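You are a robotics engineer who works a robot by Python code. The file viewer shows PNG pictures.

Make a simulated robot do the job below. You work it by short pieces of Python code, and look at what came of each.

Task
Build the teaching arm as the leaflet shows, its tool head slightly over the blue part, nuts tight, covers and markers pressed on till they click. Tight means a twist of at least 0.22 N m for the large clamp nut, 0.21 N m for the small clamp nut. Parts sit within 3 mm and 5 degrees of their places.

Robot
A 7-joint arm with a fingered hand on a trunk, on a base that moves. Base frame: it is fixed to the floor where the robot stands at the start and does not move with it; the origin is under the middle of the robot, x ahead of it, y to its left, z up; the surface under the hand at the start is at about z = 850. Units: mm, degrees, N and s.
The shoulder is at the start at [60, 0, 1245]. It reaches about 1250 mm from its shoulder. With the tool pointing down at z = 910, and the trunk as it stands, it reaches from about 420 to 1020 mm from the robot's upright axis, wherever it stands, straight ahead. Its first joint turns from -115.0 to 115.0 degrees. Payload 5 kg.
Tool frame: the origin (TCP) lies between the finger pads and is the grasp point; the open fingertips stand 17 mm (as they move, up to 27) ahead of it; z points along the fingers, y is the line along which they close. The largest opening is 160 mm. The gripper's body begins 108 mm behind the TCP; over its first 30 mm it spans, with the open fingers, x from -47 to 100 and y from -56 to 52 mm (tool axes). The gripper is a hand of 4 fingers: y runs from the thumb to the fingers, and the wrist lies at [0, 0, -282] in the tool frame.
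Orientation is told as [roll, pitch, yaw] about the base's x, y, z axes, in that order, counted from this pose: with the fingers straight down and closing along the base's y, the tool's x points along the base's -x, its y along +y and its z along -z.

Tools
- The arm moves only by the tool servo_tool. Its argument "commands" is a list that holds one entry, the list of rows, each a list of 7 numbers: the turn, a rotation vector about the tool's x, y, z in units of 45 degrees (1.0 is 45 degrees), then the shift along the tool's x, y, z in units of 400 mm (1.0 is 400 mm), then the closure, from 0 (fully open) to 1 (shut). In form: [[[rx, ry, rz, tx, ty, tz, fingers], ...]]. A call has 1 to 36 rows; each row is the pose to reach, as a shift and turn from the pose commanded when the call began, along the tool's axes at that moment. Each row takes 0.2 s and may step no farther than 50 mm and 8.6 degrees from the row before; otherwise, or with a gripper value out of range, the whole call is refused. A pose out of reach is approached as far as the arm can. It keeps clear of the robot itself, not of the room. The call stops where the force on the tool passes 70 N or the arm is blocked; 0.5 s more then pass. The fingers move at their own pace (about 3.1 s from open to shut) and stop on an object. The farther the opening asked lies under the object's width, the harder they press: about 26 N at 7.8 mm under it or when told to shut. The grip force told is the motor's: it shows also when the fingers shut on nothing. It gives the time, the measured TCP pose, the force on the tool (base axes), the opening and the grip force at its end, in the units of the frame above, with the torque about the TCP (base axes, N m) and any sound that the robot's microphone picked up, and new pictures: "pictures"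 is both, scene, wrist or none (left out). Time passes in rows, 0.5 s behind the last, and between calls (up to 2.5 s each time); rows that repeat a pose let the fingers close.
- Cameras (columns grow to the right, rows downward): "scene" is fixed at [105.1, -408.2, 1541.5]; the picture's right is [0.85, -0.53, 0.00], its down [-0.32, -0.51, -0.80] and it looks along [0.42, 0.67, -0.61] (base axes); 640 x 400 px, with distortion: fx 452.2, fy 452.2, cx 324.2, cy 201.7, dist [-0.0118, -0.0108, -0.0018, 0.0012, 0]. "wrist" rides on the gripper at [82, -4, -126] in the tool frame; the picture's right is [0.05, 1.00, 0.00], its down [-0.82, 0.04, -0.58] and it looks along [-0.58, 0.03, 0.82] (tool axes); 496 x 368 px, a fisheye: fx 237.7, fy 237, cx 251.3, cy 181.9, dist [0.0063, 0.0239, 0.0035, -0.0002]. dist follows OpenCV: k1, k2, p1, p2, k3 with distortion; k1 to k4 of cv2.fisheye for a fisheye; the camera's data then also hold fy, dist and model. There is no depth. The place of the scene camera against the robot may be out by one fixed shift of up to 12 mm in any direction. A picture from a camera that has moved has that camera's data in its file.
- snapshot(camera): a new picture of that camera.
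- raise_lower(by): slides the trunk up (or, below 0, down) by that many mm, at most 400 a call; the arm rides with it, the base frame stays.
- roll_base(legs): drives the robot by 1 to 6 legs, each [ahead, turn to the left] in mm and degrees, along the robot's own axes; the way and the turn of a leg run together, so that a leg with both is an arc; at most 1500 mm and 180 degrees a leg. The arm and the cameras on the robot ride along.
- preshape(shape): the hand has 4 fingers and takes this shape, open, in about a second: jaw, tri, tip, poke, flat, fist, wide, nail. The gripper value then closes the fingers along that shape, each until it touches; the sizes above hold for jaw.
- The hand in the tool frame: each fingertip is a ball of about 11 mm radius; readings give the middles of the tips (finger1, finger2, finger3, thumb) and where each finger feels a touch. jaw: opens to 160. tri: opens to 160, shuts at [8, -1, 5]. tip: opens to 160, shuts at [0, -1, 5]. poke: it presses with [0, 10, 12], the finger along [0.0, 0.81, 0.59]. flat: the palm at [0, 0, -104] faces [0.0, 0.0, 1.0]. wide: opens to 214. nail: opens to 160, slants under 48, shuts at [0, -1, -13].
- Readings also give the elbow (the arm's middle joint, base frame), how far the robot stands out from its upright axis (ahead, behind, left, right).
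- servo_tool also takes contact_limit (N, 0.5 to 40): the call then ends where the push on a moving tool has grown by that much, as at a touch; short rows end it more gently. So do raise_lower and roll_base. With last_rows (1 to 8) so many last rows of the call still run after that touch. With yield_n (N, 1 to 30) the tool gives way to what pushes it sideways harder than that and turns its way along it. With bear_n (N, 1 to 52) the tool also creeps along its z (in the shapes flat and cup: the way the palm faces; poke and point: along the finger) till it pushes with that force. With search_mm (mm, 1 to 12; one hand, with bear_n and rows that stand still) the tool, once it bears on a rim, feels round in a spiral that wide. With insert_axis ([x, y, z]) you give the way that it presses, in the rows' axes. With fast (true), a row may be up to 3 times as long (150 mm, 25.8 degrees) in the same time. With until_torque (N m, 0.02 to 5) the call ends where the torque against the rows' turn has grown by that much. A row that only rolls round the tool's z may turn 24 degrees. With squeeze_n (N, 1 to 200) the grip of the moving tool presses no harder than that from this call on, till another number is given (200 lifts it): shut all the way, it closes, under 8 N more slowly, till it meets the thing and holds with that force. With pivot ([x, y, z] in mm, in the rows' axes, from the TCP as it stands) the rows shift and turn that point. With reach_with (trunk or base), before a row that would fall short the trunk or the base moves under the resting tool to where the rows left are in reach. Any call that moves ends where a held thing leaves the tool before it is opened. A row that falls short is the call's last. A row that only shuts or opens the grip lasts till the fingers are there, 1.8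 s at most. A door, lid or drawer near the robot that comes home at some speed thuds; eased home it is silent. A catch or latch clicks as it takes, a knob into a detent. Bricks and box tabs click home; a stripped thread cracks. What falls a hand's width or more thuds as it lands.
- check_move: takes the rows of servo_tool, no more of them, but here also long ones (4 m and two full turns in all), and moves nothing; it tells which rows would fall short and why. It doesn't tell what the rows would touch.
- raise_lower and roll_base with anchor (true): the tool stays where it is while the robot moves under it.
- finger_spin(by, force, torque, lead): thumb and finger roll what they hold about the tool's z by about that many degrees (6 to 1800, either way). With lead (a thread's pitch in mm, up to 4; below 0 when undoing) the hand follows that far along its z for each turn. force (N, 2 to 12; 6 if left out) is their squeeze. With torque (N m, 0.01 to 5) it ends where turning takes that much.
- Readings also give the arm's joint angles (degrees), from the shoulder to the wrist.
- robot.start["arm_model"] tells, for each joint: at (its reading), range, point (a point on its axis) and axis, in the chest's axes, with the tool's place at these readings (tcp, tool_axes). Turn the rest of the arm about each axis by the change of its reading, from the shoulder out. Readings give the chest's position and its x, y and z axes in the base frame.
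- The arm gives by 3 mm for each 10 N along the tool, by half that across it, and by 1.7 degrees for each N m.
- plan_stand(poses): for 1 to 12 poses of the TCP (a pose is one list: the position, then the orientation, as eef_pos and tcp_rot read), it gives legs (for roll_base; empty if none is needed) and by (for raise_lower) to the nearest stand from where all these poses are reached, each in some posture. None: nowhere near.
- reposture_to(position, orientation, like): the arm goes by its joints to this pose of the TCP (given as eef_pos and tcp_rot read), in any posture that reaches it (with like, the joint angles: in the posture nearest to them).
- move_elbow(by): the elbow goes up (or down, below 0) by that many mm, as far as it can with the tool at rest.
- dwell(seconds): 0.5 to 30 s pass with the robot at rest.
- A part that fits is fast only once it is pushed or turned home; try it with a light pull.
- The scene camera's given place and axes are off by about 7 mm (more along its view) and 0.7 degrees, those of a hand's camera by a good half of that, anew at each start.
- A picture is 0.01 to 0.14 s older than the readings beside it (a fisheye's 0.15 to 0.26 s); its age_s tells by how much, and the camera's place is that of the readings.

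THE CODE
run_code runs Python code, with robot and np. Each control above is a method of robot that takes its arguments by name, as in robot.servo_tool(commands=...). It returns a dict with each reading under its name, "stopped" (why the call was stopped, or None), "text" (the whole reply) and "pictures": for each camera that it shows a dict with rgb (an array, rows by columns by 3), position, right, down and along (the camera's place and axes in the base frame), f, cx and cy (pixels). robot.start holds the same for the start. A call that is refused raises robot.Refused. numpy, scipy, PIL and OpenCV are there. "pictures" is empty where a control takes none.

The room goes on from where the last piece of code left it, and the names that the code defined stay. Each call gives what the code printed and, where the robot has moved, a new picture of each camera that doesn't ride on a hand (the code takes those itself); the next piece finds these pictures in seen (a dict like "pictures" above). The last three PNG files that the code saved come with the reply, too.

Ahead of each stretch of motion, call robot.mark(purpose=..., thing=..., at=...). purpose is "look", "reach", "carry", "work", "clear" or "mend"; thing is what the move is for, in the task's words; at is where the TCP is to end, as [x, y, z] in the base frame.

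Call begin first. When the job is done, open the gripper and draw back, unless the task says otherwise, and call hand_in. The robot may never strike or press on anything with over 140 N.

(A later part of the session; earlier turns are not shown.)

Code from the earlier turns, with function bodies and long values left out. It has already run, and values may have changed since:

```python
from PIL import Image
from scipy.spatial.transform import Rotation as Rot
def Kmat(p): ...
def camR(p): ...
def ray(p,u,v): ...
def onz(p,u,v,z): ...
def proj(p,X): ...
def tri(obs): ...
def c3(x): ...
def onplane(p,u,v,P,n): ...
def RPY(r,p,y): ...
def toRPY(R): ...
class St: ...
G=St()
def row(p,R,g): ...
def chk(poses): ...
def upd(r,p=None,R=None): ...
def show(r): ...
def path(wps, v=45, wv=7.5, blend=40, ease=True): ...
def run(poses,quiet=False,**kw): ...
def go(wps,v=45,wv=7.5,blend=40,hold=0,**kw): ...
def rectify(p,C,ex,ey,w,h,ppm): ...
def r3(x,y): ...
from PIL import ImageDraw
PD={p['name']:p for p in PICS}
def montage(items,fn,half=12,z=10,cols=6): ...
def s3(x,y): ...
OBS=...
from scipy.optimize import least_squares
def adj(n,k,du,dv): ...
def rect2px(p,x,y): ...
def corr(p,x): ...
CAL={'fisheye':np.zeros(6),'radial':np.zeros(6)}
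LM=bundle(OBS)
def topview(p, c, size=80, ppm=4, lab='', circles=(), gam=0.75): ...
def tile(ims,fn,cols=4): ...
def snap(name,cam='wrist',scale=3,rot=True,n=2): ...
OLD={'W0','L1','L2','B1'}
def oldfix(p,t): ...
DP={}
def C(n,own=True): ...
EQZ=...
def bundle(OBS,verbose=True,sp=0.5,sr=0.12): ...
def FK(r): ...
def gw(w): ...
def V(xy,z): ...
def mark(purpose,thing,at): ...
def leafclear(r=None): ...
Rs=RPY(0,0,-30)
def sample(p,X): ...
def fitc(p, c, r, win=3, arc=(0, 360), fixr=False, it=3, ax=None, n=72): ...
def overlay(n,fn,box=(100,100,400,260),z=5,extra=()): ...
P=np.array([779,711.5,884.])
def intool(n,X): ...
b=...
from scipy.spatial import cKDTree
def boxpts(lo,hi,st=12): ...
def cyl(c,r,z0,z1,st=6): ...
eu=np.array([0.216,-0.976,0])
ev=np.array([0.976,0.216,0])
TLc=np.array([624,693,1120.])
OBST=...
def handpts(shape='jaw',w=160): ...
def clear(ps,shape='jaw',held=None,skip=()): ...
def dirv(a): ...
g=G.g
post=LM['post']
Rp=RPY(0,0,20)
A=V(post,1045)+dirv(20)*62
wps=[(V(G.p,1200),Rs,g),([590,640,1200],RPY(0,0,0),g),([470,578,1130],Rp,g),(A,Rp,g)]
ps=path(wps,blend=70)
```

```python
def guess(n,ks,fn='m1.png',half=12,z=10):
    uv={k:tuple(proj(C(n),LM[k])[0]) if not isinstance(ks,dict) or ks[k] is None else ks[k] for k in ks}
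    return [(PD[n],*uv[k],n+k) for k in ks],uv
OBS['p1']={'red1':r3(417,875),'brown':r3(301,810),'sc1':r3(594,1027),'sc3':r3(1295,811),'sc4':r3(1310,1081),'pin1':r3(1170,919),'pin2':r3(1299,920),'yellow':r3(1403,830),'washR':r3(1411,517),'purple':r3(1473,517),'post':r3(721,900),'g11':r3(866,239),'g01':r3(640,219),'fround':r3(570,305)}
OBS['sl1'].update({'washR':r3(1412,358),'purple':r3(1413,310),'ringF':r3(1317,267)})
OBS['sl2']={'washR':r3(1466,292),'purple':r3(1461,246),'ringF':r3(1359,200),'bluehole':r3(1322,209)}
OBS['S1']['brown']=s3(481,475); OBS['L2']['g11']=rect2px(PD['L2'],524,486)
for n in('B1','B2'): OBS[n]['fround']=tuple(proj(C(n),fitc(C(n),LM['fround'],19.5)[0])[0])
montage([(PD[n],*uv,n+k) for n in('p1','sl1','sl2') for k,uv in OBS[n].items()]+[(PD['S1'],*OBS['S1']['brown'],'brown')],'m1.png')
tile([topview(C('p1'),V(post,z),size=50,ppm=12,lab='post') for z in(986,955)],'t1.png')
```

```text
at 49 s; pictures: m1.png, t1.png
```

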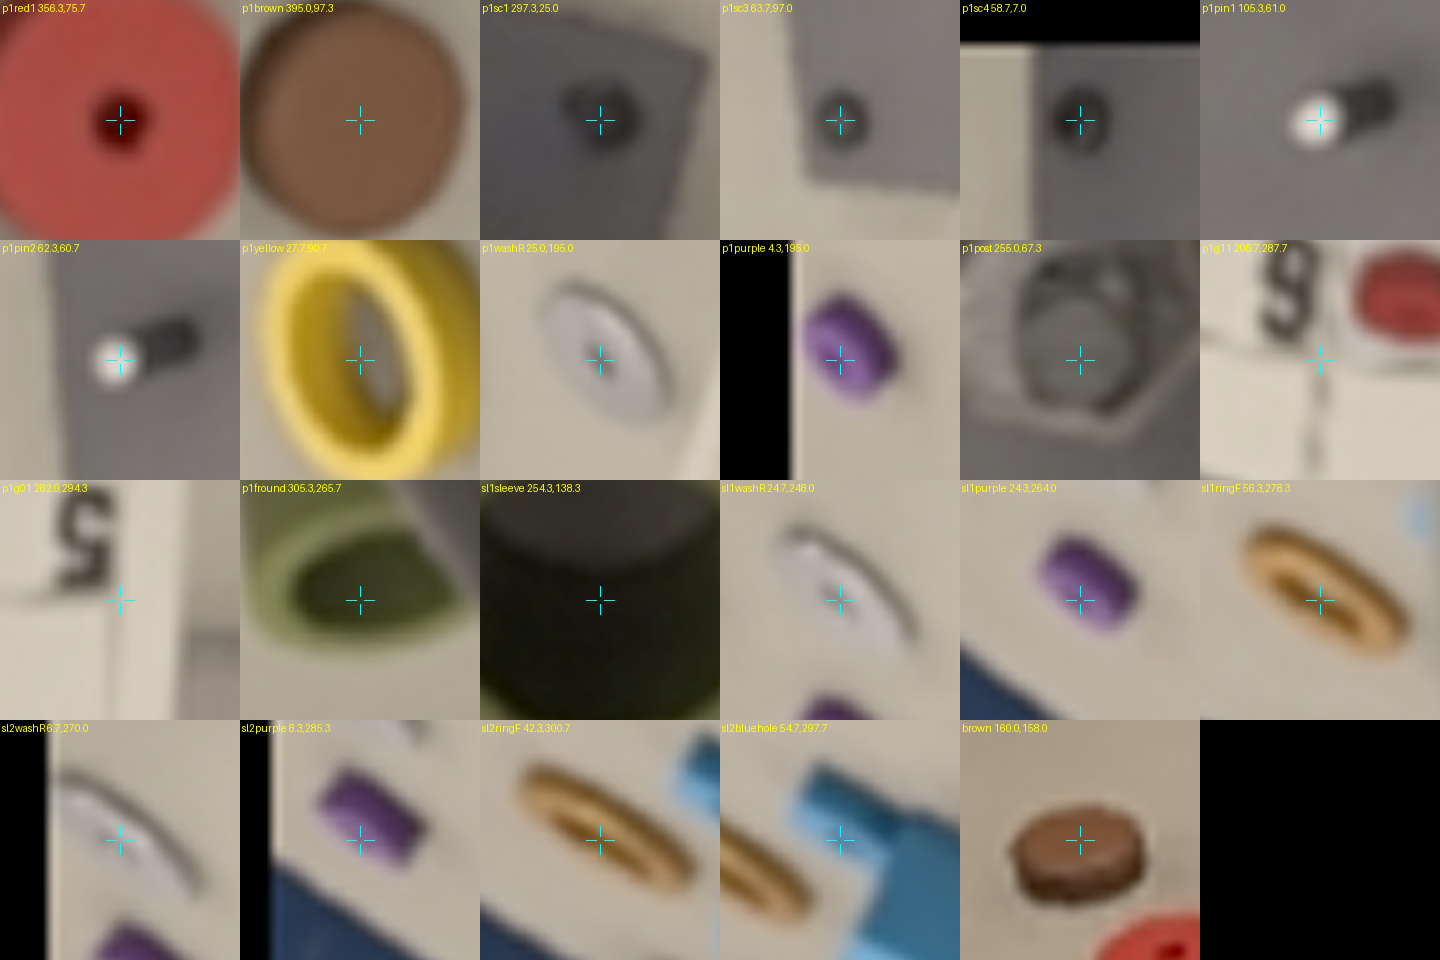

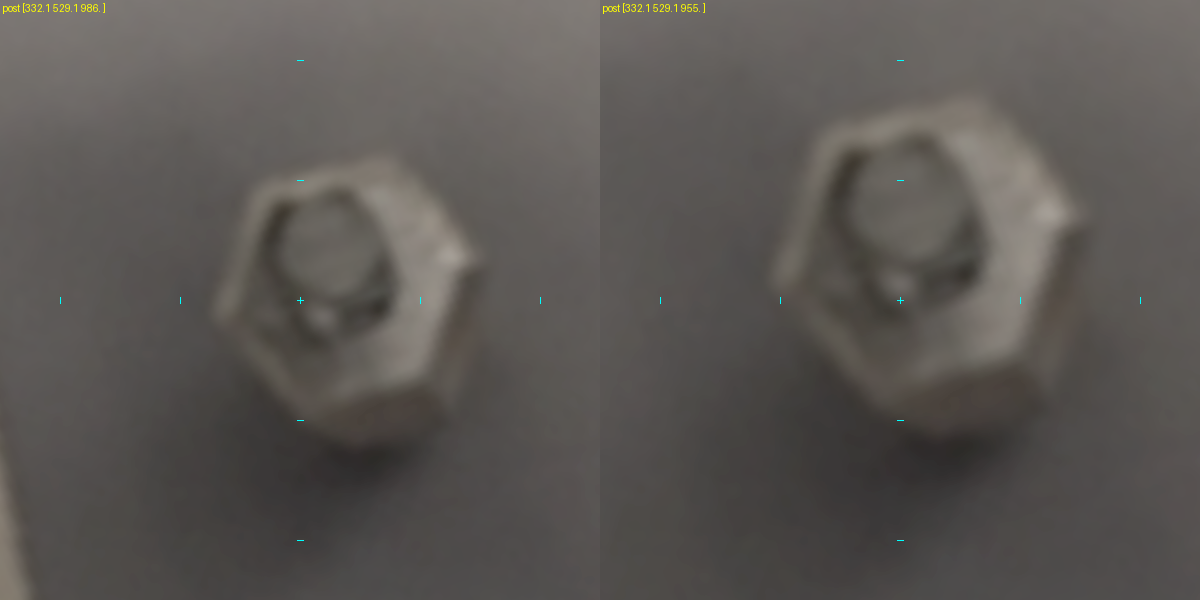

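```python
adj('p1','post',-0.3,-0.8);adj('p1','pin1',-.3,.1);adj('p1','pin2',-.4,.1);adj('p1','sc1',.3,-.3);adj('p1','red1',.1,.1);adj('p1','brown',.3,.2);adj('p1','g01',-.5,-.4);adj('p1','g11',0,-.1);adj('p1','fround',1.5,-1.2);adj('p1','yellow',-.9,-.2);adj('S1','brown',0,.1);adj('sl1','purple',-.2,-.2);adj('sl1','washR',0,-.1);adj('sl2','washR',0,-.1);adj('sl2','purple',0,-.4);adj('sl2','ringF',0,-.3)
del OBS['p1']['fround']; del OBS['sl2']['bluehole']
def tocam(n,X): q=C(n); return camR(q).T@(np.array(X)-q['position'])
b=fitc(C('sl2'),onz(C('sl2'),*r3(720,551),898),27.1); print(b)
def fitsize(n,c,r,**kw):
    # centre of a level circle of known radius, by its apparent size
    q=C(n); c=np.array(c,float)
    for i in range(2):
        c,rr,e_=fitc(q,c,r,**kw); c=q['position']+(c-q['position'])*r/rr
    return c
c=fitsize('sl2',b[0],27.1); print(c,intool('sl2',c))
c2=fitsize('p1',PD['p1']['tcp']+PD['p1']['R']@intool('sl2',c),27.1); print(c2,intool('p1',c2))
TOOLC=[(tocam('p1',c2),np.array([-0.4,2.6,np.nan]),0.8)]
ZC={}
MOUNT_R=Rot.from_matrix([p['R'].T@camR(p) for p in PD.values() if p['model']=='fisheye']).mean().as_matrix()
MOUNT_P=np.mean([p['R'].T@(p['position']-p['tcp']) for p in PD.values() if p['model']=='fisheye'],0)
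print(MOUNT_P,np.std([p['R'].T@(p['position']-p['tcp']) for p in PD.values() if p['model']=='fisheye'],0))
def cam2tool(Xc,x=None):
    x=CAL['fisheye'] if x is None else x
    return MOUNT_P+MOUNT_R@(x[:3]+Rot.from_rotvec(x[3:6],degrees=True).as_matrix()@Xc)
def bundle(OBS,verbose=True,sp=0.5,sr=0.12,usetool=True):
    names=list(OBS); cnt={}
    for n in names:
        for k in OBS[n]: cnt[k]=cnt.get(k,0)+1
    keys=[k for k in cnt if cnt[k]>1]; ki={k:i for i,k in enumerate(keys)}
    X0=np.array([tri([(C(n),*OBS[n][k]) for n in names if k in OBS[n]])[0] for k in keys])
    wn=[n for n in names if PD[n]['model']=='fisheye']; nb=15+6*len(wn)
    idx={n:[ki[k] for k in OBS[n] if k in ki] for n in names}; uv={n:np.array([OBS[n][k] for k in OBS[n] if k in ki]) for n in names}
    def f(x,det=False):
        X=x[nb:].reshape(-1,3); res=[x[:3]/[3,3,5],x[3:6]/0.3,x[6:9]/8,x[9:12]/0.5,x[12:15]/[8,8,1]]; D={}
        res.append(np.array([(X[ki[a],2]-X[ki[b],2])/0.5 for a,b in EQZ if a in ki and b in ki]))
        res.append(np.array([(X[ki[a],2]-z)/s_ for a,(z,s_) in ZC.items() if a in ki]))
        if usetool:
            for Xc,T,s_ in TOOLC: d=(cam2tool(Xc,x[:6])-T)/s_; res.append(d[~np.isnan(d)])
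        for n in names:
            if n in wn:
                d=x[15+6*wn.index(n):][:6]; res+=[d[:3]/sp,d[3:]/sr]; q=corr(PD[n],x[:6]+d)
            else: q=corr(PD[n],x[6:12])
            if n in OLD or n not in wn: q=oldfix(q,x[12:15])
            if not idx[n]: continue
            r_=proj(q,X[idx[n]])-uv[n]; res.append(r_.ravel()/0.3); D[n]=dict(zip([keys[i] for i in idx[n]],r_))
        return D if det else np.concatenate(res)
    o=least_squares(f,np.r_[CAL['fisheye'],CAL['radial'],CAL['old'],np.concatenate([DP.get(n,np.zeros(6)) for n in wn]),X0.ravel()],loss='soft_l1',f_scale=2.5)
    x=o.x; CAL['fisheye']=x[:6].copy(); CAL['radial']=x[6:12].copy(); CAL['old']=x[12:15].copy()
    for i,n in enumerate(wn): DP[n]=x[15+6*i:][:6].copy()
    sd=np.sqrt(np.diag(np.linalg.inv(o.jac.T@o.jac)))
    print('cost',o.cost,'wrist',x[:6],sd[:6]);print('scene',x[6:12],sd[6:12]);print('old',x[12:15],sd[12:15])
    print('tool',[cam2tool(a[0]) for a in TOOLC])
    X=x[nb:].reshape(-1,3); D=f(x,True)
    for k,xx,s_ in zip(keys,X,sd[nb:].reshape(-1,3)):
        if verbose is True or (verbose and k in verbose): print(k,xx,s_,{n:round(float(np.linalg.norm(D[n][k])),1) for n in D if k in D[n]})
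    return dict(zip(keys,X))
EQZ.append(('sc1','sc3'))
bundle(OBS,verbose=['post','washL','sleeve'],usetool=False)
LM.update(bundle(OBS)); print(DP)
```

```text
(array([777.21, 713.96, 898.  ]), 27.1, 0.22)
[777.21 713.97 898.  ] [  3.84   1.72 -13.9 ]
[ 388.22  548.94 1058.63] [  0.68   1.17 -12.74]
[  81.32   -3.39 -125.52] [1.01 0.82 0.7 ]
cost 37.18864613662065 wrist [ 1.79 -0.92  1.45  0.08  0.01 -0.21] [1.2  1.48 1.45 0.12 0.09 0.09]
scene [ 7.67  4.21  4.72 -0.07  0.13 -0.72] [2.42 2.89 2.66 0.13 0.1  0.1 ]
old [ 0.6  -0.81  0.11] [1.04 1.11 0.1 ]
tool [array([  1.13,   4.84, -11.81])]
washL [489.83 807.25 857.43] [1.29 1.38 1.87] {'S1': 0.2, 'B1': 0.3, 'L2': 0.1, 'B2': 0.1}
post [336.54 529.78 985.92] [1.23 1.21 1.92] {'S1': 0.2, 'B1': 0.5, 'B2': 0.3, 'p1': 0.1}
sleeve [784.21 711.41 885.97] [2.8  1.36 5.56] {'B1': 0.1, 'B2': 0.2, 'sl1': 0.0}
cost 39.02180631698582 wrist [ 0.2   0.19  1.45  0.04  0.04 -0.24] [0.77 1.22 1.4  0.12 0.09 0.09]
scene [ 9.53  3.32  4.95 -0.07  0.11 -0.75] [2.23 2.74 2.57 0.13 0.1  0.1 ]
old [ 0.6  -0.53  0.09] [1.02 1.08 0.1 ]
tool [array([  0.06,   3.38, -12.51])]
teal1 [861.16 339.8  864.22] [1.12 1.27 1.85] {'S1': 0.3, 'W0': 0.3, 'B1': 0.2, 'B2': 0.2}
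washR [772.44 115.36 858.73] [1.27 1.31 1.68] {'S1': 0.1, 'W0': 0.3, 'L1': 0.2, 'sl1': 0.1, 'p1': 0.1, 'sl2': 0.3}
purple [805.33  32.47 865.95] [1.4  1.45 1.74] {'S1': 0.1, 'W0': 0.2, 'L1': 0.2, 'sl1': 0.1, 'p1': 0.4, 'sl2': 0.2}
ringF [886.49  93.2  860.38] [1.38 1.47 1.76] {'S1': 0.3, 'W0': 0.2, 'L1': 0.3, 'sl1': 0.1, 'sl2': 0.1}
white [701.58  29.94 901.78] [1.41 1.36 1.89] {'S1': 0.1, 'W0': 0.1}
tool [609.35 126.25 999.11] [1.14 1.15 1.84] {'S1': 0.2, 'W0': 0.1}
blue [915.37 216.35 888.39] [2.12 1.64 2.53] {'S1': 0.4, 'W0': 0.3}
bluehole [877.27 203.15 865.31] [1.85 1.55 2.43] {'S1': 0.1, 'W0': 0.1}
hexU [650.8  -71.06 896.23] [1.56 1.5  1.84] {'S1': 0.1, 'W0': 0.1}
upin1 [595.6  -86.84 887.85] [1.6  1.51 1.81] {'S1': 0.1, 'W0': 0.1}
upin2 [553.14 -99.56 887.77] [1.64 1.52 1.81] {'S1': 0.3, 'W0': 0.3}
tail [704.69 -56.27 905.1 ] [1.56 1.5  1.85] {'S1': 0.2, 'W0': 0.2}
epost [ 499.09 -113.69  975.76] [1.7  1.63 1.98] {'S1': 0.1, 'B1': 0.2}
washL [490.62 805.41 858.84] [1.03 1.   1.69] {'S1': 0.2, 'B1': 0.3, 'L2': 0.1, 'B2': 0.1}
red1 [302.62 658.87 867.94] [1.05 1.08 1.8 ] {'S1': 0.2, 'B1': 0.1, 'p1': 0.1}
red2 [389.36 138.67 867.9 ] [1.32 1.45 1.81] {'S1': 0.0, 'B1': 0.1}
yellow [489.43 185.   870.02] [1.14 1.29 1.77] {'S1': 0.5, 'B1': 0.1, 'B2': 0.2, 'p1': 0.4}
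ringN [435.76 -24.28 860.48] [1.49 1.54 1.8 ] {'S1': 0.0, 'B1': 0.1}
nut [513.56 -19.06 864.91] [1.53 1.53 1.98] {'S1': 0.1, 'B1': 0.1}
or1 [557.21 805.67 873.81] [1.04 0.96 1.86] {'S1': 0.2, 'B1': 0.2, 'B2': 0.1}
or2 [380.97  62.24 873.85] [1.42 1.54 1.85] {'S1': 0.1, 'B1': 0.1}
post [337.75 528.49 987.11] [0.86 0.9  1.8 ] {'S1': 0.2, 'B1': 0.5, 'B2': 0.3, 'p1': 0.1}
pin1 [403.58 346.71 880.83] [1.   1.08 1.75] {'S1': 0.3, 'B1': 0.2, 'B2': 0.3, 'p1': 0.1}
pin2 [418.93 272.73 880.6 ] [1.07 1.2  1.75] {'S1': 0.2, 'B1': 0.6, 'p1': 0.3}
sc1 [281.76 560.41 867.84] [1.05 1.03 1.76] {'S1': 0.6, 'B1': 0.1, 'B2': 0.4, 'p1': 0.0}
sc2 [414.69 587.41 867.97] [0.97 1.01 1.78] {'S1': 0.1, 'B1': 0.0, 'B2': 0.1}
sc3 [480.25 269.62 867.81] [1.11 1.17 1.76] {'S1': 0.2, 'p1': 0.1}
sc4 [347.7  242.42 867.84] [1.15 1.29 1.78] {'S1': 0.1, 'B1': 0.2, 'p1': 0.1}
TL [ 627.89  692.18 1119.36] [0.88 0.97 1.77] {'S1': 0.1, 'B1': 0.3, 'B2': 0.2}
fhex [616.93 879.99 895.85] [1.17 1.03 2.21] {'S1': 0.1, 'B1': 0.2, 'B2': 0.1}
brown [297.4  729.11 868.09] [1.11 1.92 2.53] {'S1': 0.0, 'p1': 0.0}
sleeve [783.48 710.23 889.33] [2.59 1.2  5.25] {'B1': 0.2, 'B2': 0.2, 'sl1': 0.0}
fround [636.29 778.12 901.25] [18.27  5.16 56.1 ] {'B1': 0.0, 'B2': 0.0}
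g21 [ 616.86  475.2  1016.68] [1.47 0.94 1.81] {'L1': 0.1, 'L2': 0.1}
g22 [573.96 464.68 941.8 ] [1.33 0.93 1.96] {'L1': 0.1, 'L2': 0.1}
g31 [ 638.33  377.26 1017.81] [1.8  1.05 1.83] {'L1': 0.0, 'L2': 0.0}
g32 [596.37 366.82 942.74] [1.59 1.06 2.04] {'L1': 0.1, 'L2': 0.1}
g12 [550.67 562.87 941.24] [1.28 0.96 2.02] {'L1': 0.0, 'L2': 0.0}
g02 [526.67 658.21 942.07] [1.35 1.39 2.2 ] {'L1': 0.0, 'L2': 0.0}
g01 [ 569.41  668.73 1016.49] [1.49 1.29 1.94] {'L1': 0.1, 'L2': 0.1, 'p1': 0.2}
g11 [ 597.73  573.47 1014.78] [4.16 1.2  2.4 ] {'L2': 0.2, 'p1': 0.3}
{'W0': array([ 0.17, -0.08, -0.07,  0.04,  0.09,  0.1 ]), 'B1': array([ 0.28, -0.79,  0.35,  0.07,  0.02,  0.05]), 'L1': array([ 0.13, -0.07,  0.05, -0.02,  0.08,  0.03]), 'L2': array([-0.92,  0.07, -0.02, -0.01, -0.18,  0.02]), 'B2': array([-0.07,  1.01, -0.29, -0.17,  0.06, -0.09]), 'sl1': array([-0.03,  0.02, -0.05, -0.01, -0.04, -0.01]), 'p1': array([ 0.54, -0.3 , -0.12,  0.11, -0.08, -0.06]), 'sl2': array([ 0.08,  0.1 ,  0.07,  0.01,  0.08, -0.07])}
at 49 s; pictures: none, as the robot has not moved
```

```python
def implied(p):
    Rc=camR(p); U,_,Vt=np.linalg.svd(Rc); Rt=U@Vt@MOUNT_R.T; return np.array(p['position'])-Rt@MOUNT_P,Rt
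for n,p in PD.items():
    if p['model']!='fisheye': continue
    t,Rt=implied(p)
    print(n,'img-cmd',t-p['cp'],Rot.from_matrix(Rt@p['cR'].T).as_rotvec(degrees=True),'read-cmd',p['tcp']-p['cp'],Rot.from_matrix(p['R']@p['cR'].T).as_rotvec(degrees=True), 'fk-cmd',(FK(p['last'])[1]-p['cp'],Rot.from_matrix(FK(p['last'])[2]@p['cR'].T).as_rotvec(degrees=True)) if 'last' in p else '')
post=LM['post']; q=C('p1')
print(fitc(q,post,4.0,win=1))
tile([topview(q,V(post,z),size=50,ppm=12,lab='post',circles=(r_,)) for z,r_ in((987,4),(955,12.7),(868,12.7))],'t1.png')
# side view of the post in the scene camera
def sideview(n,c,z0,z1,w=80,ppm=6,lab=''):
    q=C(n); d=np.array(c,float)-q['position']; d[2]=0; d/=np.linalg.norm(d); ex=np.array([d[1],-d[0],0])
    t=rectify(q,V(c,(z0+z1)/2),ex,[0,0,-1],w,z1-z0,ppm); im=Image.fromarray((255*(t/255.)**0.7).astype(np.uint8)); dr=ImageDraw.Draw(im)
    for z in range(int(np.ceil(z0/10))*10,int(z1)+1,10):
        y=(z1-z)*ppm; dr.line([(w*ppm/2-4,y),(w*ppm/2+4,y)],fill=(0,255,255)); dr.text((2,y-5),str(z),fill=(255,255,0))
    dr.text((40,2),lab+n,fill=(255,255,0)); return im
tile([sideview('S1',post,850,1000),sideview('B1',post,850,1000),sideview('S1',LM['epost'],850,1000)],'t2.png')
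```

```text
W0 img-cmd [-0.17  0.58  0.62] [-0.01  0.04  0.01] read-cmd [0. 0. 0.] [0. 0. 0.] fk-cmd 
L1 img-cmd [-1.38  0.8  -0.32] [ 0.11  0.18 -0.21] read-cmd [-1.24 -0.31 -0.4 ] [ 0.15  0.04 -0.08] fk-cmd 
L2 img-cmd [-0.85  1.23  0.06] [-0.23  0.09 -0.03] read-cmd [-0.05  1.49  0.06] [-0.29  0.03 -0.02] fk-cmd 
B1 img-cmd [-1.09  1.39  0.86] [ 0.16 -0.01  0.03] read-cmd [-0.7  0.9  0.1] [ 0.28  0.03 -0.  ] fk-cmd 
B2 img-cmd [-0.15  0.04 -1.41] [-0.15  0.09 -0.03] read-cmd [0. 0. 0.] [0. 0. 0.] fk-cmd (array([0.16, 0.66, 0.03]), array([-0.15,  0.1 , -0.02]))
sl1 img-cmd [-0.   -1.02 -0.57] [-0.18  0.14 -0.2 ] read-cmd [-0.39 -0.56  0.1 ] [-0.21  0.24 -0.2 ] fk-cmd (array([-0.13, -1.22,  0.68]), array([-0.17,  0.2 , -0.22]))
sl2 img-cmd [-0.64 -0.9   0.73] [-0.19  0.14 -0.21] read-cmd [ 0.6 -1.   0.1] [-0.21  0.24 -0.2 ] fk-cmd (array([ 0.31, -1.19,  0.2 ]), array([-0.17,  0.22, -0.2 ]))
p1 img-cmd [ 1.21 -2.53  0.66] [-0.22 -0.15 -0.07] read-cmd [-1.11 -2.35  0.9 ] [-0.34 -0.23 -0.2 ] fk-cmd (array([-0.77, -1.2 ,  1.73]), array([-0.22, -0.16, -0.13]))
(array([338.31, 528.38, 987.11]), 4.33, 0.13)
at 49 s; pictures: t1.png, t2.png
```

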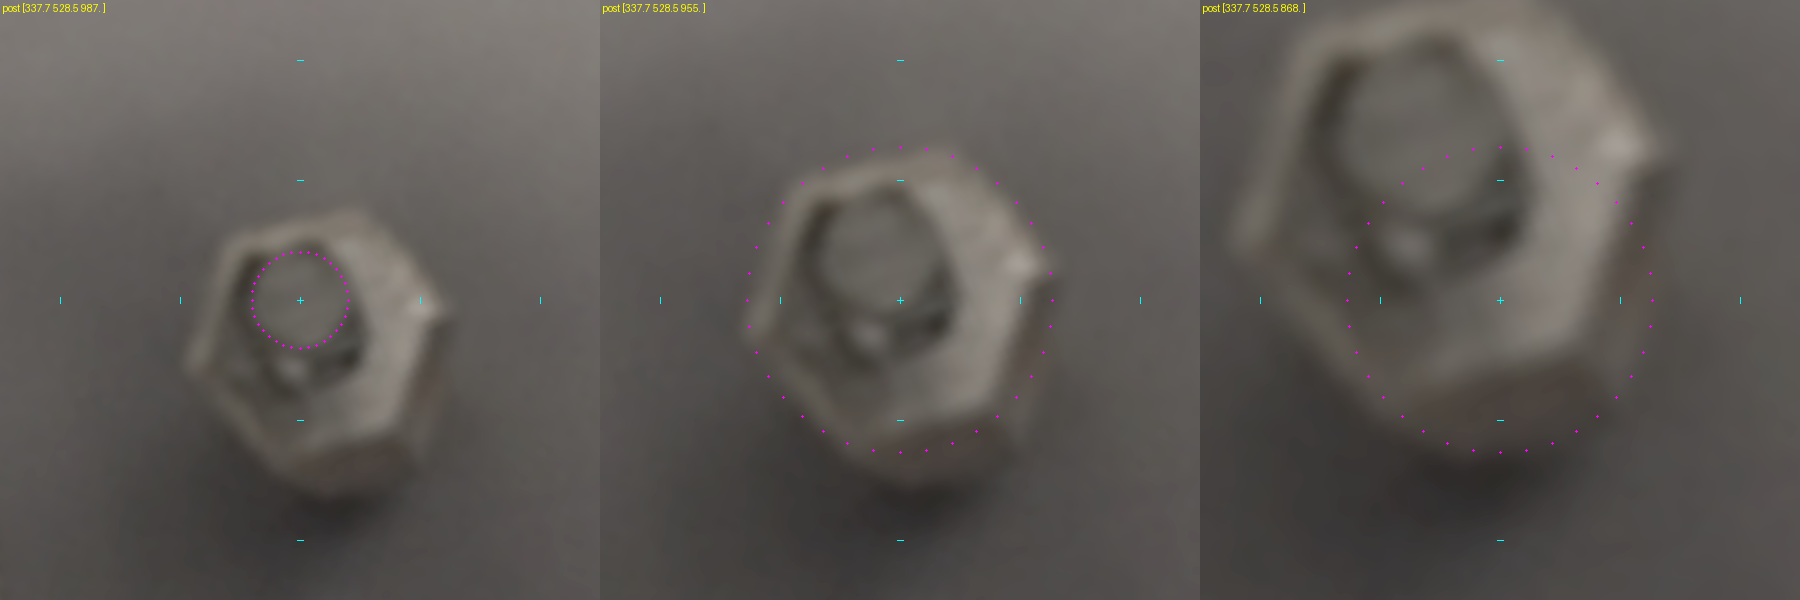

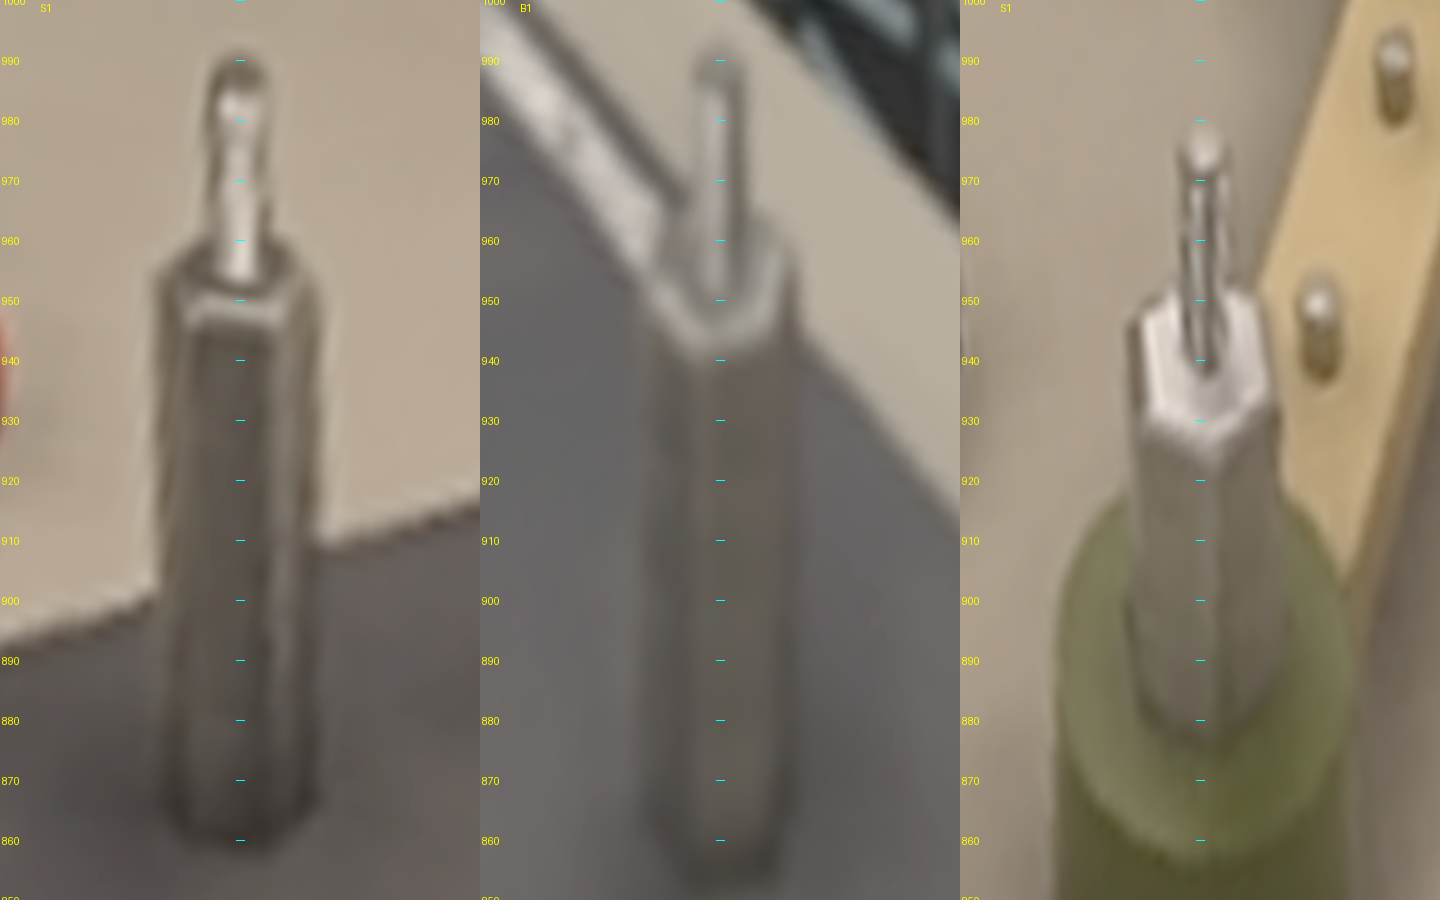

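```python
def fuse(p):
    if 'raw' not in p: p['raw']={k:np.array(p[k]) for k in('position','right','down','along')}
    t,Rt=implied(p['raw']); ts=[t,np.array(p['last']['eef_pos']) if 'last' in p else p['tcp']]; Rs_=[Rt]
    if 'last' in p:
        f=FK(p['last']); ts.append(f[1]); U,_,Vt=np.linalg.svd(f[2]); Rs_.append(U@Vt)
    p['tcp']=np.mean(ts,0); p['R']=Rot.from_matrix(Rs_).mean().as_matrix()
    p['position']=p['tcp']+p['R']@MOUNT_P; p['right'],p['down'],p['along']=(p['R']@MOUNT_R).T
for p in PD.values():
    if p['model']=='fisheye': fuse(p)
def upd(r,p=None,R=None):
    G.last=r; f=FK(r); U,_,Vt=np.linalg.svd(f[2])
    G.mp=(np.array(r['eef_pos'],float)+f[1])/2; G.mR=Rot.from_matrix([U@Vt,U@Vt,RPY(*r['tcp_rot'])]).mean().as_matrix()
    if p is None or r['stopped'] or (G.sync and np.linalg.norm(r['ft_force'])<5): G.p=G.mp.copy(); G.R=G.mR.copy()
    else: G.p=np.array(p,float); G.R=R
    G.tp=None if p is None else np.array(p,float)
G.sync=True
_snap=snap
def snap(name,cam='wrist',scale=3,**kw):
    p=_snap(name,cam,scale,**kw)
    if cam=='wrist':
        fuse(p)
        if np.allclose(G.p,G.mp): G.p=p['tcp'].copy(); G.R=p['R'].copy()
        G.mp=p['tcp'].copy(); G.mR=p['R'].copy()
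    return p
G.p=PD['p1']['tcp'].copy(); G.R=PD['p1']['R'].copy()
OBS['p1']['post']=tuple(np.array(OBS['p1']['post'])+[0,0.3])
LM.update(bundle(OBS,verbose=['post','washL','sc1','pin1','pin2'],sp=0.4,sr=0.05)); print(DP)
post=LM['post']; off=cam2tool(TOOLC[0][0]); print(off)
T=V(post,1000)-Rp@np.array([off[0],off[1],0])
ps=path([(V(T,1035),Rp,G.g),(V(T,992),Rp,G.g)],v=20,blend=12)
r=run(ps); print(G.mp-V(T,992))
snap('p2'); snap('p2s','scene',scale=0)
```

```text
cost 42.90579041809026 wrist [ 0.32 -0.8   2.02  0.05  0.   -0.21] [0.67 1.01 1.02 0.09 0.06 0.06]
scene [ 9.25  4.03  3.09 -0.11  0.12 -0.72] [1.82 2.67 1.88 0.12 0.08 0.09]
old [-0.62  0.82  0.04] [0.68 0.82 0.06]
tool [array([  0.56,   3.39, -11.46])]
washL [489.82 806.38 857.73] [0.81 0.85 1.28] {'S1': 0.2, 'B1': 0.3, 'L2': 0.2, 'B2': 0.0}
post [336.32 529.31 986.12] [0.75 0.74 1.42] {'S1': 0.2, 'B1': 0.4, 'B2': 0.3, 'p1': 0.1}
pin1 [401.87 347.25 879.63] [0.84 0.88 1.38] {'S1': 0.3, 'B1': 0.2, 'B2': 0.2, 'p1': 0.1}
pin2 [417.16 273.16 879.39] [0.9  0.97 1.37] {'S1': 0.2, 'B1': 0.5, 'p1': 0.2}
sc1 [280.17 561.41 866.62] [0.89 0.81 1.37] {'S1': 0.6, 'B1': 0.2, 'B2': 0.3, 'p1': 0.0}
{'W0': array([ 0.17, -0.03, -0.06,  0.  ,  0.02,  0.02]), 'B1': array([ 0.31, -0.55, -0.01,  0.05,  0.01,  0.03]), 'L1': array([ 0.13, -0.04,  0.1 , -0.01,  0.03,  0.01]), 'L2': array([-1.26, -0.02, -0.06,  0.01, -0.05,  0.  ]), 'B2': array([-0.01,  0.76,  0.01, -0.08,  0.02, -0.04]), 'sl1': array([-0.07, -0.03, -0.05,  0.  , -0.01,  0.01]), 'p1': array([ 0.5 , -0.24, -0.05,  0.02, -0.02, -0.03]), 'sl2': array([ 0.02,  0.05,  0.01, -0.  ,  0.01, -0.01])}
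[  0.56   3.39 -11.46]
t 50.7 pos [338.2, 528.2, 991.2] rot [0.1, 0.3, 19.7] F [0.3, -0.1, -0.1] T [-0.01, 0.02, -0.02] w 38.8 gf 15.3 stop None
    fingertips: [[29.6, 22.8, 5.1], [-0.1, 36.9, 7.1], [-28.7, 25.0, 4.7], [0.2, -32.4, 4.2]]
    touch: [[24.6, 15.6, 4.3], [-0.5, 30.4, 7.0], [-23.8, 17.8, 5.6], [0.3, -22.5, 4.0]]
    joint angles: [-1.6, 35.4, 50.6, 132.6, -51.2, 34.6, -13.1]
    joints allow a turn about the tool's z of: [290.0, -180.0]
[-0.51  1.71 -0.66]
at 51 s; pictures: scene, p2.png
```

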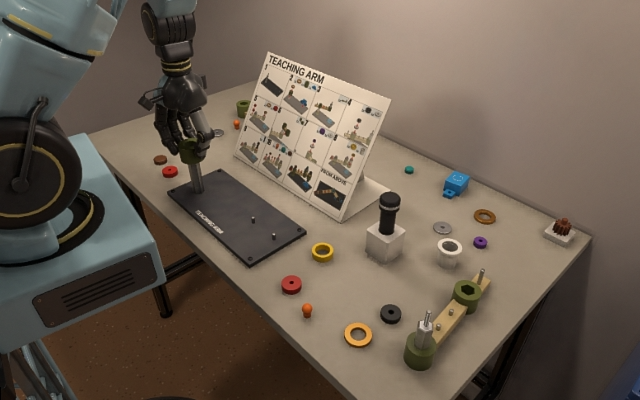

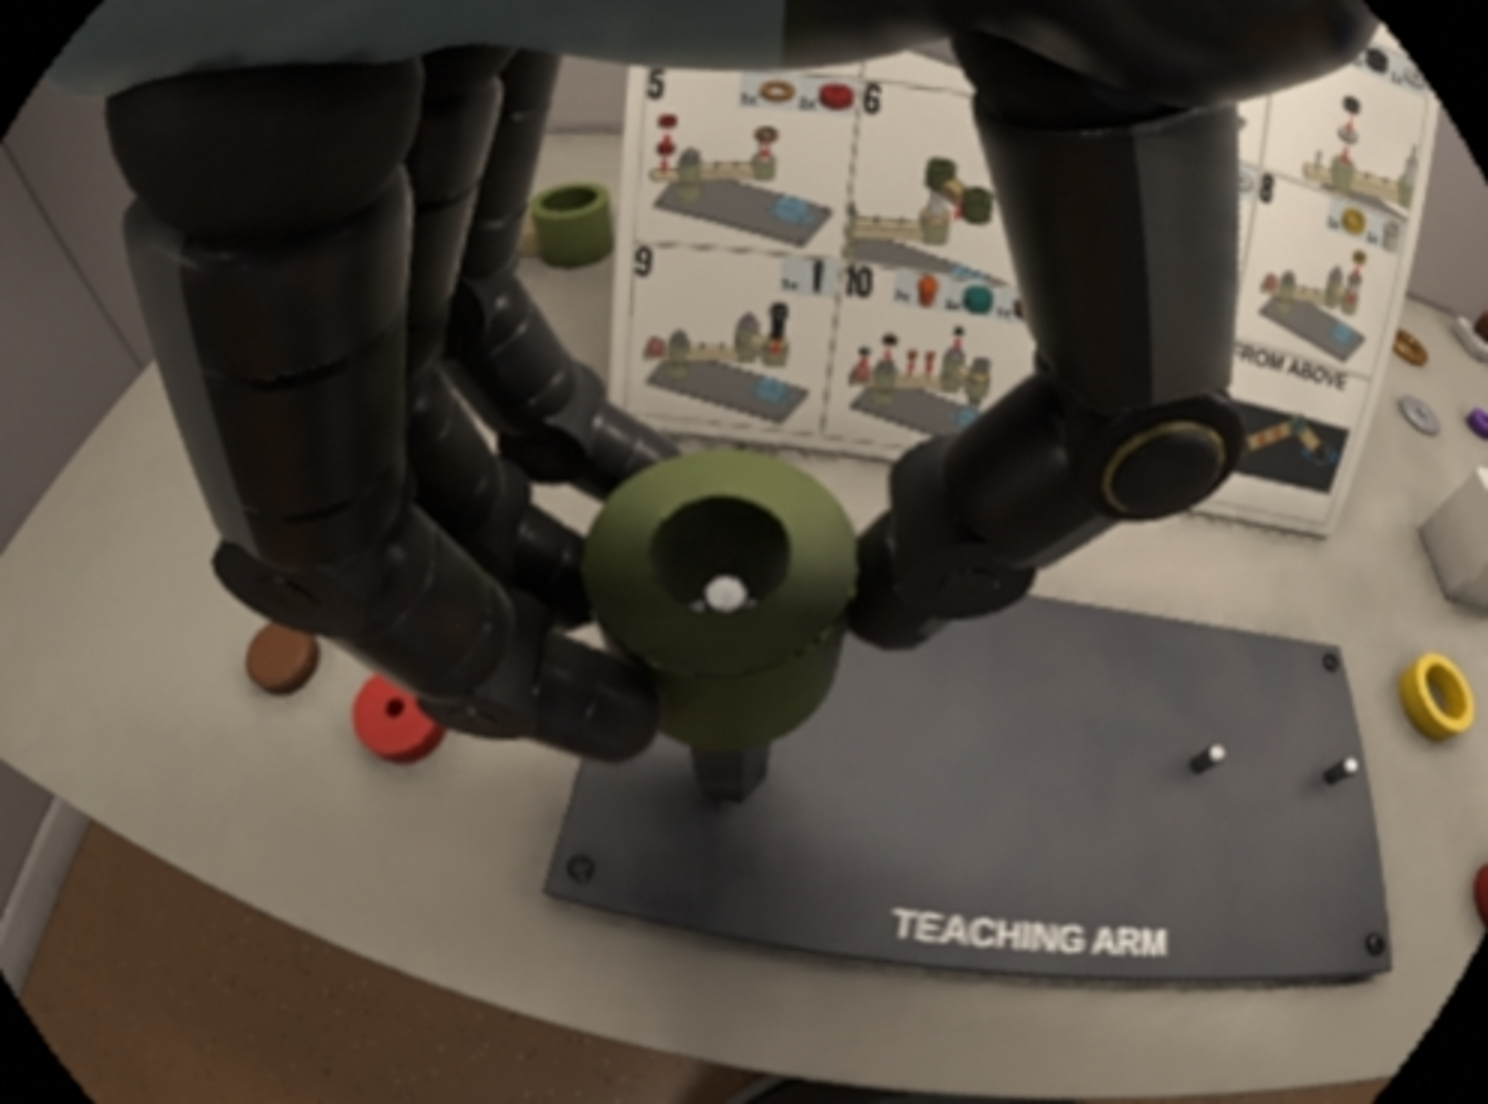

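```python
def obsc(n,k,r,z=None,c=None,**kw):
    q=C(n); c0=LM[k] if c is None else c
    c_,rr,e_=fitc(q,c0,r,**kw); OBS.setdefault(n,{})[k]=tuple(proj(q,c_)[0]); return c_,rr,e_
print(obsc('p2','post',4.2,c=onz(C('p2'),*r3(726,594),986),win=1)); print(obsc('p2','red1',4.2,win=2)); print(obsc('p1','red1',4.2,win=2))
OBS['p2'].update({'pin1':r3(1216.5,752),'pin2':r3(1351,765),'sc1':r3(580,868),'sc3':r3(1331,662),'sc4':r3(1375,944),'washR':r3(1418,414)})
montage([(PD['p2'],*uv,k) for k,uv in OBS['p2'].items()],'m1.png')
LM.update(bundle(OBS,verbose=['post','washL','sc1','pin1','pin2','red1'],sp=0.4,sr=0.05)); print(DP['p2'])
post=LM['post']; q=C('p2')
c=fitsize('p2',PD['p2']['tcp']+PD['p2']['R']@off,27.1); print(c,cam2tool(tocam('p2',c)),fitc(q,c,13.7))
print('bottom',fitc(q,c-[0,0,40],27.1,arc=(160,245),fixr=True))
print('stud',onz(q,*OBS['p2']['post'],post[2]),G.mp)
```

```text
(array([337.14, 530.45, 986.  ]), 4.18, 0.09)
(array([302.21, 661.06, 866.8 ]), 3.87, 0.1)
(array([301.27, 660.02, 866.8 ]), 3.84, 0.08)
cost 49.85316814794981 wrist [ 0.75 -1.23  2.25  0.04 -0.02 -0.19] [0.68 1.   0.99 0.09 0.06 0.06]
scene [ 8.39  4.    3.94 -0.12  0.15 -0.7 ] [1.77 2.57 1.77 0.12 0.08 0.08]
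old [-0.55  1.06  0.04] [0.66 0.79 0.06]
tool [array([  0.79,   3.76, -11.04])]
washL [489.95 806.98 857.29] [0.78 0.82 1.28] {'S1': 0.2, 'B1': 0.3, 'L2': 0.3, 'B2': 0.1}
red1 [301.56 660.69 866.53] [0.79 0.82 1.39] {'S1': 0.1, 'B1': 0.0, 'p1': 0.1, 'p2': 0.1}
post [336.34 530.08 985.89] [0.67 0.67 1.34] {'S1': 0.2, 'B1': 0.4, 'B2': 0.3, 'p1': 0.1, 'p2': 0.1}
pin1 [401.76 348.02 879.34] [0.74 0.76 1.34] {'S1': 0.3, 'B1': 0.2, 'B2': 0.2, 'p1': 0.1, 'p2': 0.1}
pin2 [416.96 273.74 879.15] [0.78 0.85 1.34] {'S1': 0.2, 'B1': 0.6, 'p1': 0.2, 'p2': 0.2}
sc1 [280.39 562.12 866.31] [0.79 0.73 1.35] {'S1': 0.6, 'B1': 0.2, 'B2': 0.3, 'p1': 0.1, 'p2': 0.2}
[-0.19 -0.29 -0.55  0.01 -0.06 -0.01]
[ 335.76  530.84 1002.1 ] [  0.38   3.77 -10.52] (array([ 336.09,  530.84, 1002.1 ]), 13.59, 0.12)
bottom (array([336.39, 530.38, 962.1 ]), 27.1, 0.21)
stud [336.38 530.15 985.89] [337.72 527.97 991.29]
at 51 s; pictures: m1.png
```

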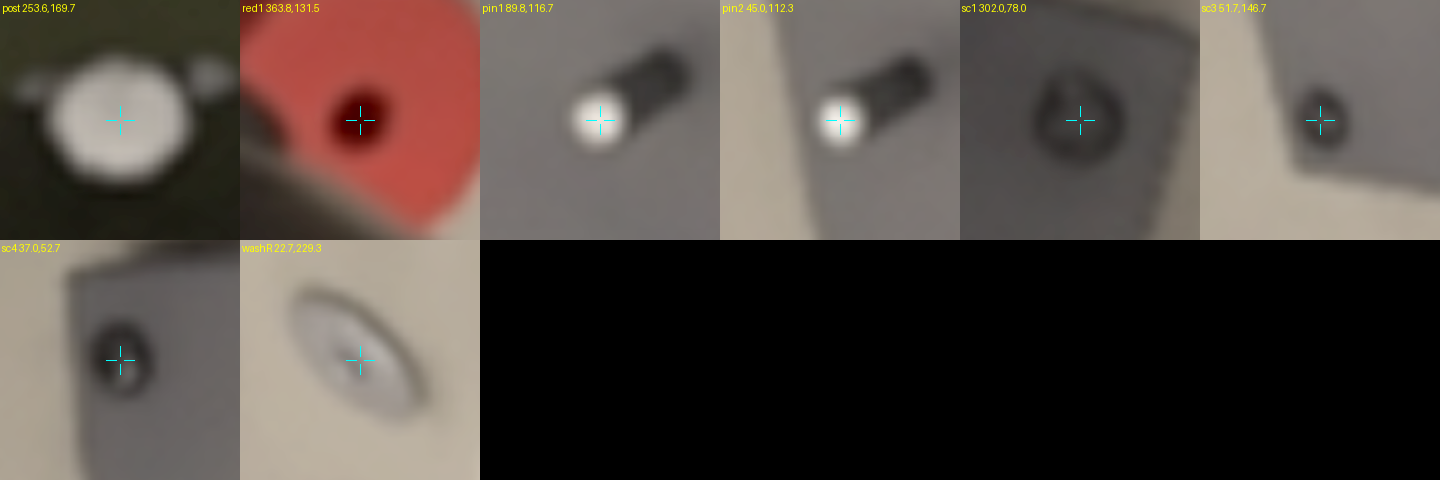

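```python
def down(dz,step=5,dxy=(0,0),R=None,**kw):
    n=max(1,int(np.ceil(abs(dz)/step))); p0=G.p.copy(); R=G.R if R is None else R
    return run([(p0+np.array([dxy[0]*min(1,(i+1)/2),dxy[1]*min(1,(i+1)/2),-dz*(i+1)/n]),R,G.g) for i in range(n)],**kw)
mark('carry','green sleeve',V(G.p,895))
r=down(100,step=5,dxy=(0.1,-0.3),R=Rp,contact_limit=6); print(G.mp)
snap('p3')
```

```text
t 55.5 pos [338.4, 527.4, 895.2] rot [0.1, -0.4, 20.4] F [0.0, -1.6, 0.1] T [0.01, -0.01, 0.01] w 38.8 gf 15.1 stop stopped in row 20: the force on the tool changed by as much as was asked; the commanded pose now lies on the row's line, as far along as the tool got
    fingertips: [[29.6, 22.8, 5.1], [1.2, 35.6, 6.1], [-28.7, 25.0, 4.7], [-0.2, -33.5, 4.1]]
    touch: [-, [0.1, 28.8, 6.4], [-23.2, 16.7, 4.9], [0.2, -22.5, 4.6]]
    joint angles: [-13.5, 43.2, 35.8, 132.4, -68.6, 25.7, 1.8]
    joints allow a turn about the tool's z of: [300.0, -180.0]
    stopped in row 20: the force on the tool changed by as much as was asked; the commanded pose now lies on the row's line, as far along as the tool got
[337.85 527.25 895.37]
at 55 s; pictures: scene, p3.png
```

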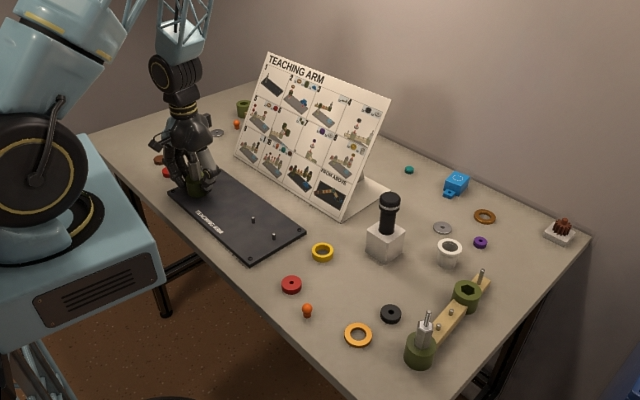

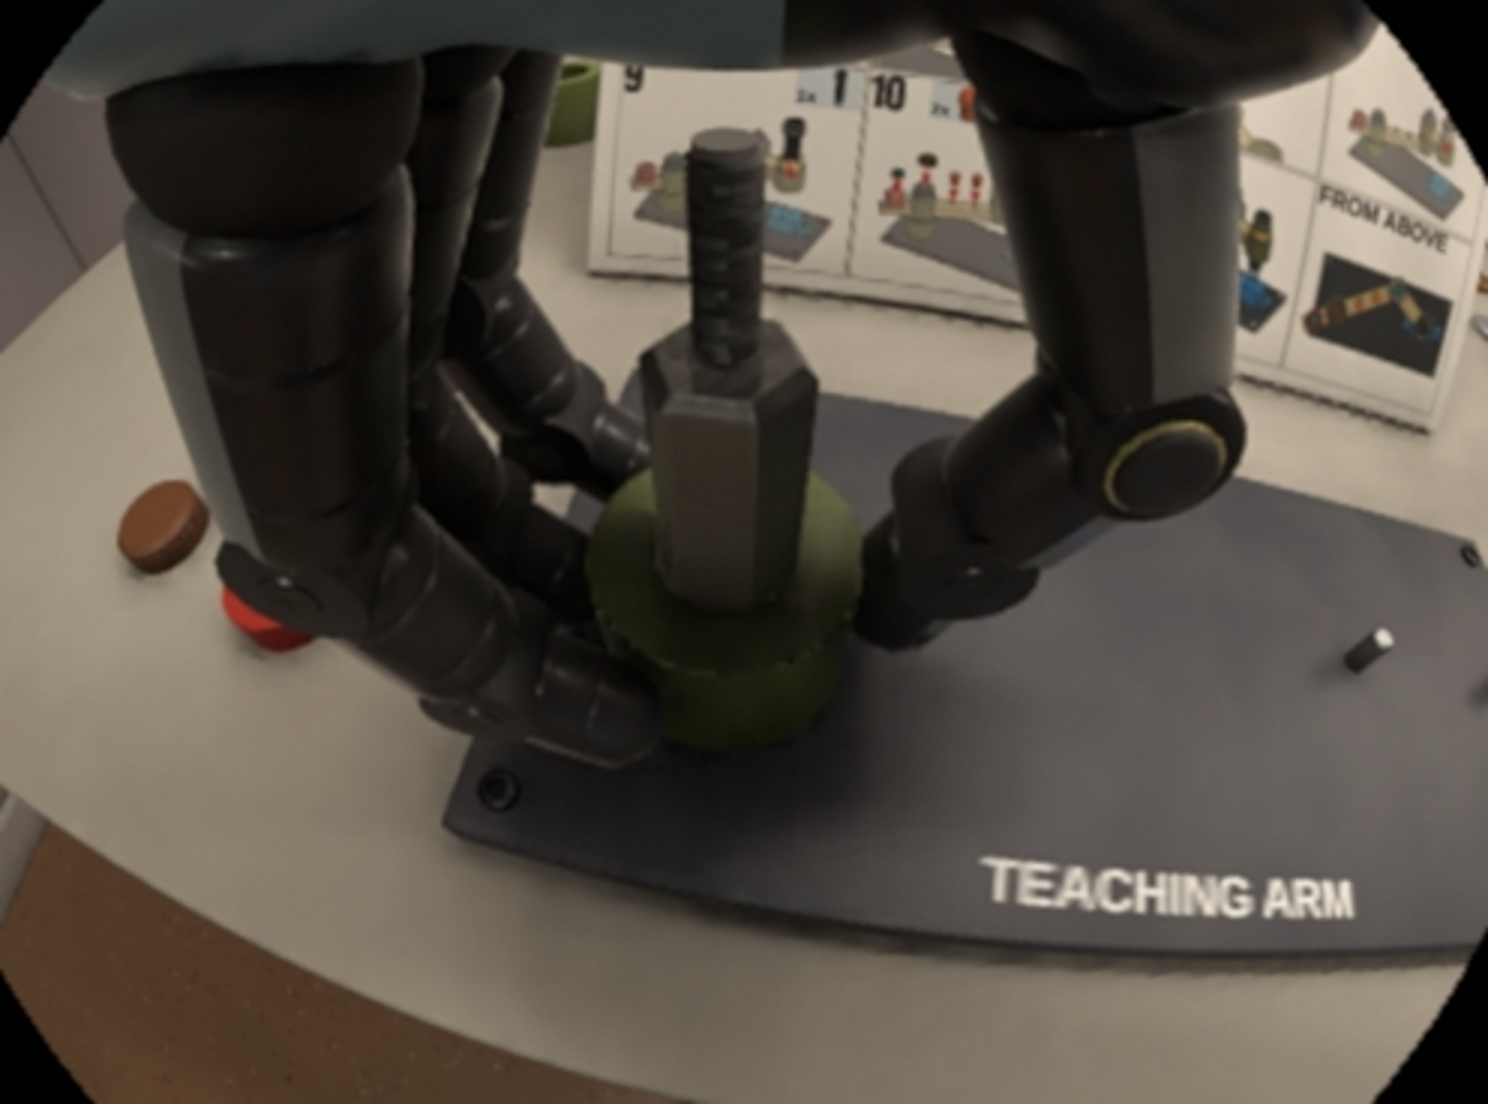

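```python
print(obsc('p3','post',4.2,c=onz(C('p3'),*r3(726,143),986),win=0.8))
OBS['p3'].update({'pin1':r3(1383,638),'sc1':r3(499,790),'sc3':r3(1470,555)})
LM.update(bundle(OBS,verbose=['post','pin1','pin2','blue','bluehole'],sp=0.4,sr=0.05))
P=LM['blue']; Rb=RPY(0,0,19); p0=G.p.copy()
mark('clear','green sleeve',V(p0,1040))
run([(p0,G.R,gw(76))],quiet=True)
wps=[(V(p0,1050),Rp,gw(76)),([520,230,1110],Rb,gw(76)),([720,130,1110],Rb,gw(76)),(V(P,1030),Rb,gw(76)),(V(P,945),Rb,gw(76))]
ps=path(wps,blend=70); print(len(ps),clear(ps[3:]))
```

```text
(array([337.29, 529.24, 986.  ]), 4.73, 0.18)
cost 53.171459308297685 wrist [ 0.94 -1.21  2.46  0.02 -0.02 -0.21] [0.69 0.96 0.97 0.08 0.06 0.06]
scene [ 8.71  3.99  4.34 -0.11  0.14 -0.72] [1.76 2.47 1.7  0.12 0.08 0.08]
old [-0.32  0.89  0.05] [0.65 0.78 0.06]
tool [array([  0.62,   3.93, -10.9 ])]
blue [914.29 216.47 886.99] [1.87 1.24 2.2 ] {'S1': 0.3, 'W0': 0.3}
bluehole [876.17 203.28 863.93] [1.6  1.16 2.12] {'S1': 0.1, 'W0': 0.1}
post [336.73 529.95 985.94] [0.62 0.67 1.24] {'S1': 0.3, 'B1': 0.4, 'B2': 0.3, 'p1': 0.1, 'p2': 0.2, 'p3': 0.1}
pin1 [402.28 347.99 879.22] [0.68 0.7  1.29] {'S1': 0.3, 'B1': 0.2, 'B2': 0.3, 'p1': 0.1, 'p2': 0.0, 'p3': 0.1}
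pin2 [417.54 273.69 879.08] [0.73 0.8  1.3 ] {'S1': 0.1, 'B1': 0.6, 'p1': 0.2, 'p2': 0.2}
24 {'leaflet': 38, 'post': 41, 'tool': 97}
at 57 s; pictures: scene
```

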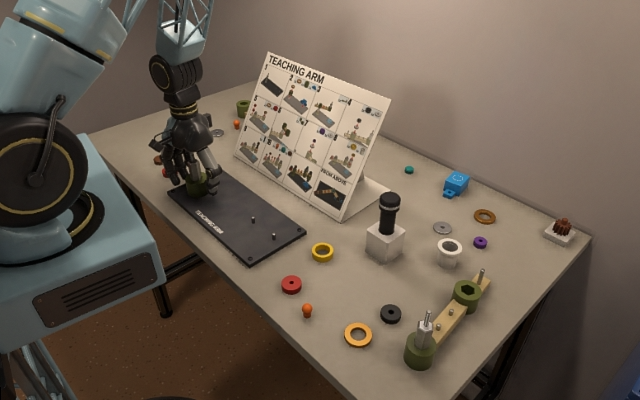

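```python
ev=dirv(11.45); eU=dirv(101.45)
for n,pts in (('W0',[s3(480,661),s3(700,648),s3(900,622),s3(1080,600)]),('sl1',[r3(10,912),r3(600,530),r3(1000,290)]),('S1',[s3(1775,712),s3(1500,590),s3(1150,410)])):
    for uv in pts:
        X=onz(C(n),*uv,854); print(n,X,round(X@ev,1),round(X@eU))
print(LM['blue']@ev,LM['ringF']@ev,LM['teal1']@ev)
Image.fromarray((255*(PD['sl2']['rgb']/255.)**0.6).astype(np.uint8)).rotate(180).crop((150,20,496,200)).resize((346*4,180*4),Image.BICUBIC).save('z.png')
snap('s5','scene',scale=0)
Image.fromarray((255*(PD['s5']['rgb']/255.)**0.6).astype(np.uint8)).crop((120,0,280,220)).resize((160*5,220*5),Image.BICUBIC).save('z2.png')
```

```text
W0 [1041.37  -78.11  854.  ] 1005.1 -283
W0 [1006.67  129.42  854.  ] 1012.3 -73
W0 [967.76 298.9  854.  ] 1007.8 101
W0 [937.54 460.28 854.  ] 1010.3 265
sl1 [ 820.1  1012.57  854.  ] 1004.8 830
sl1 [880.12 717.41 854.  ] 1005.0 528
sl1 [946.6 443.7 854. ] 1015.8 247
S1 [1042.23  -86.24  854.  ] 1004.4 -291
S1 [984.34 130.2  854.  ] 990.6 -68
S1 [919.59 528.43 854.  ] 1006.2 335
939.0631706831999 886.3963647213734 910.6569858442151
at 57 s; pictures: z.png, z2.png
```

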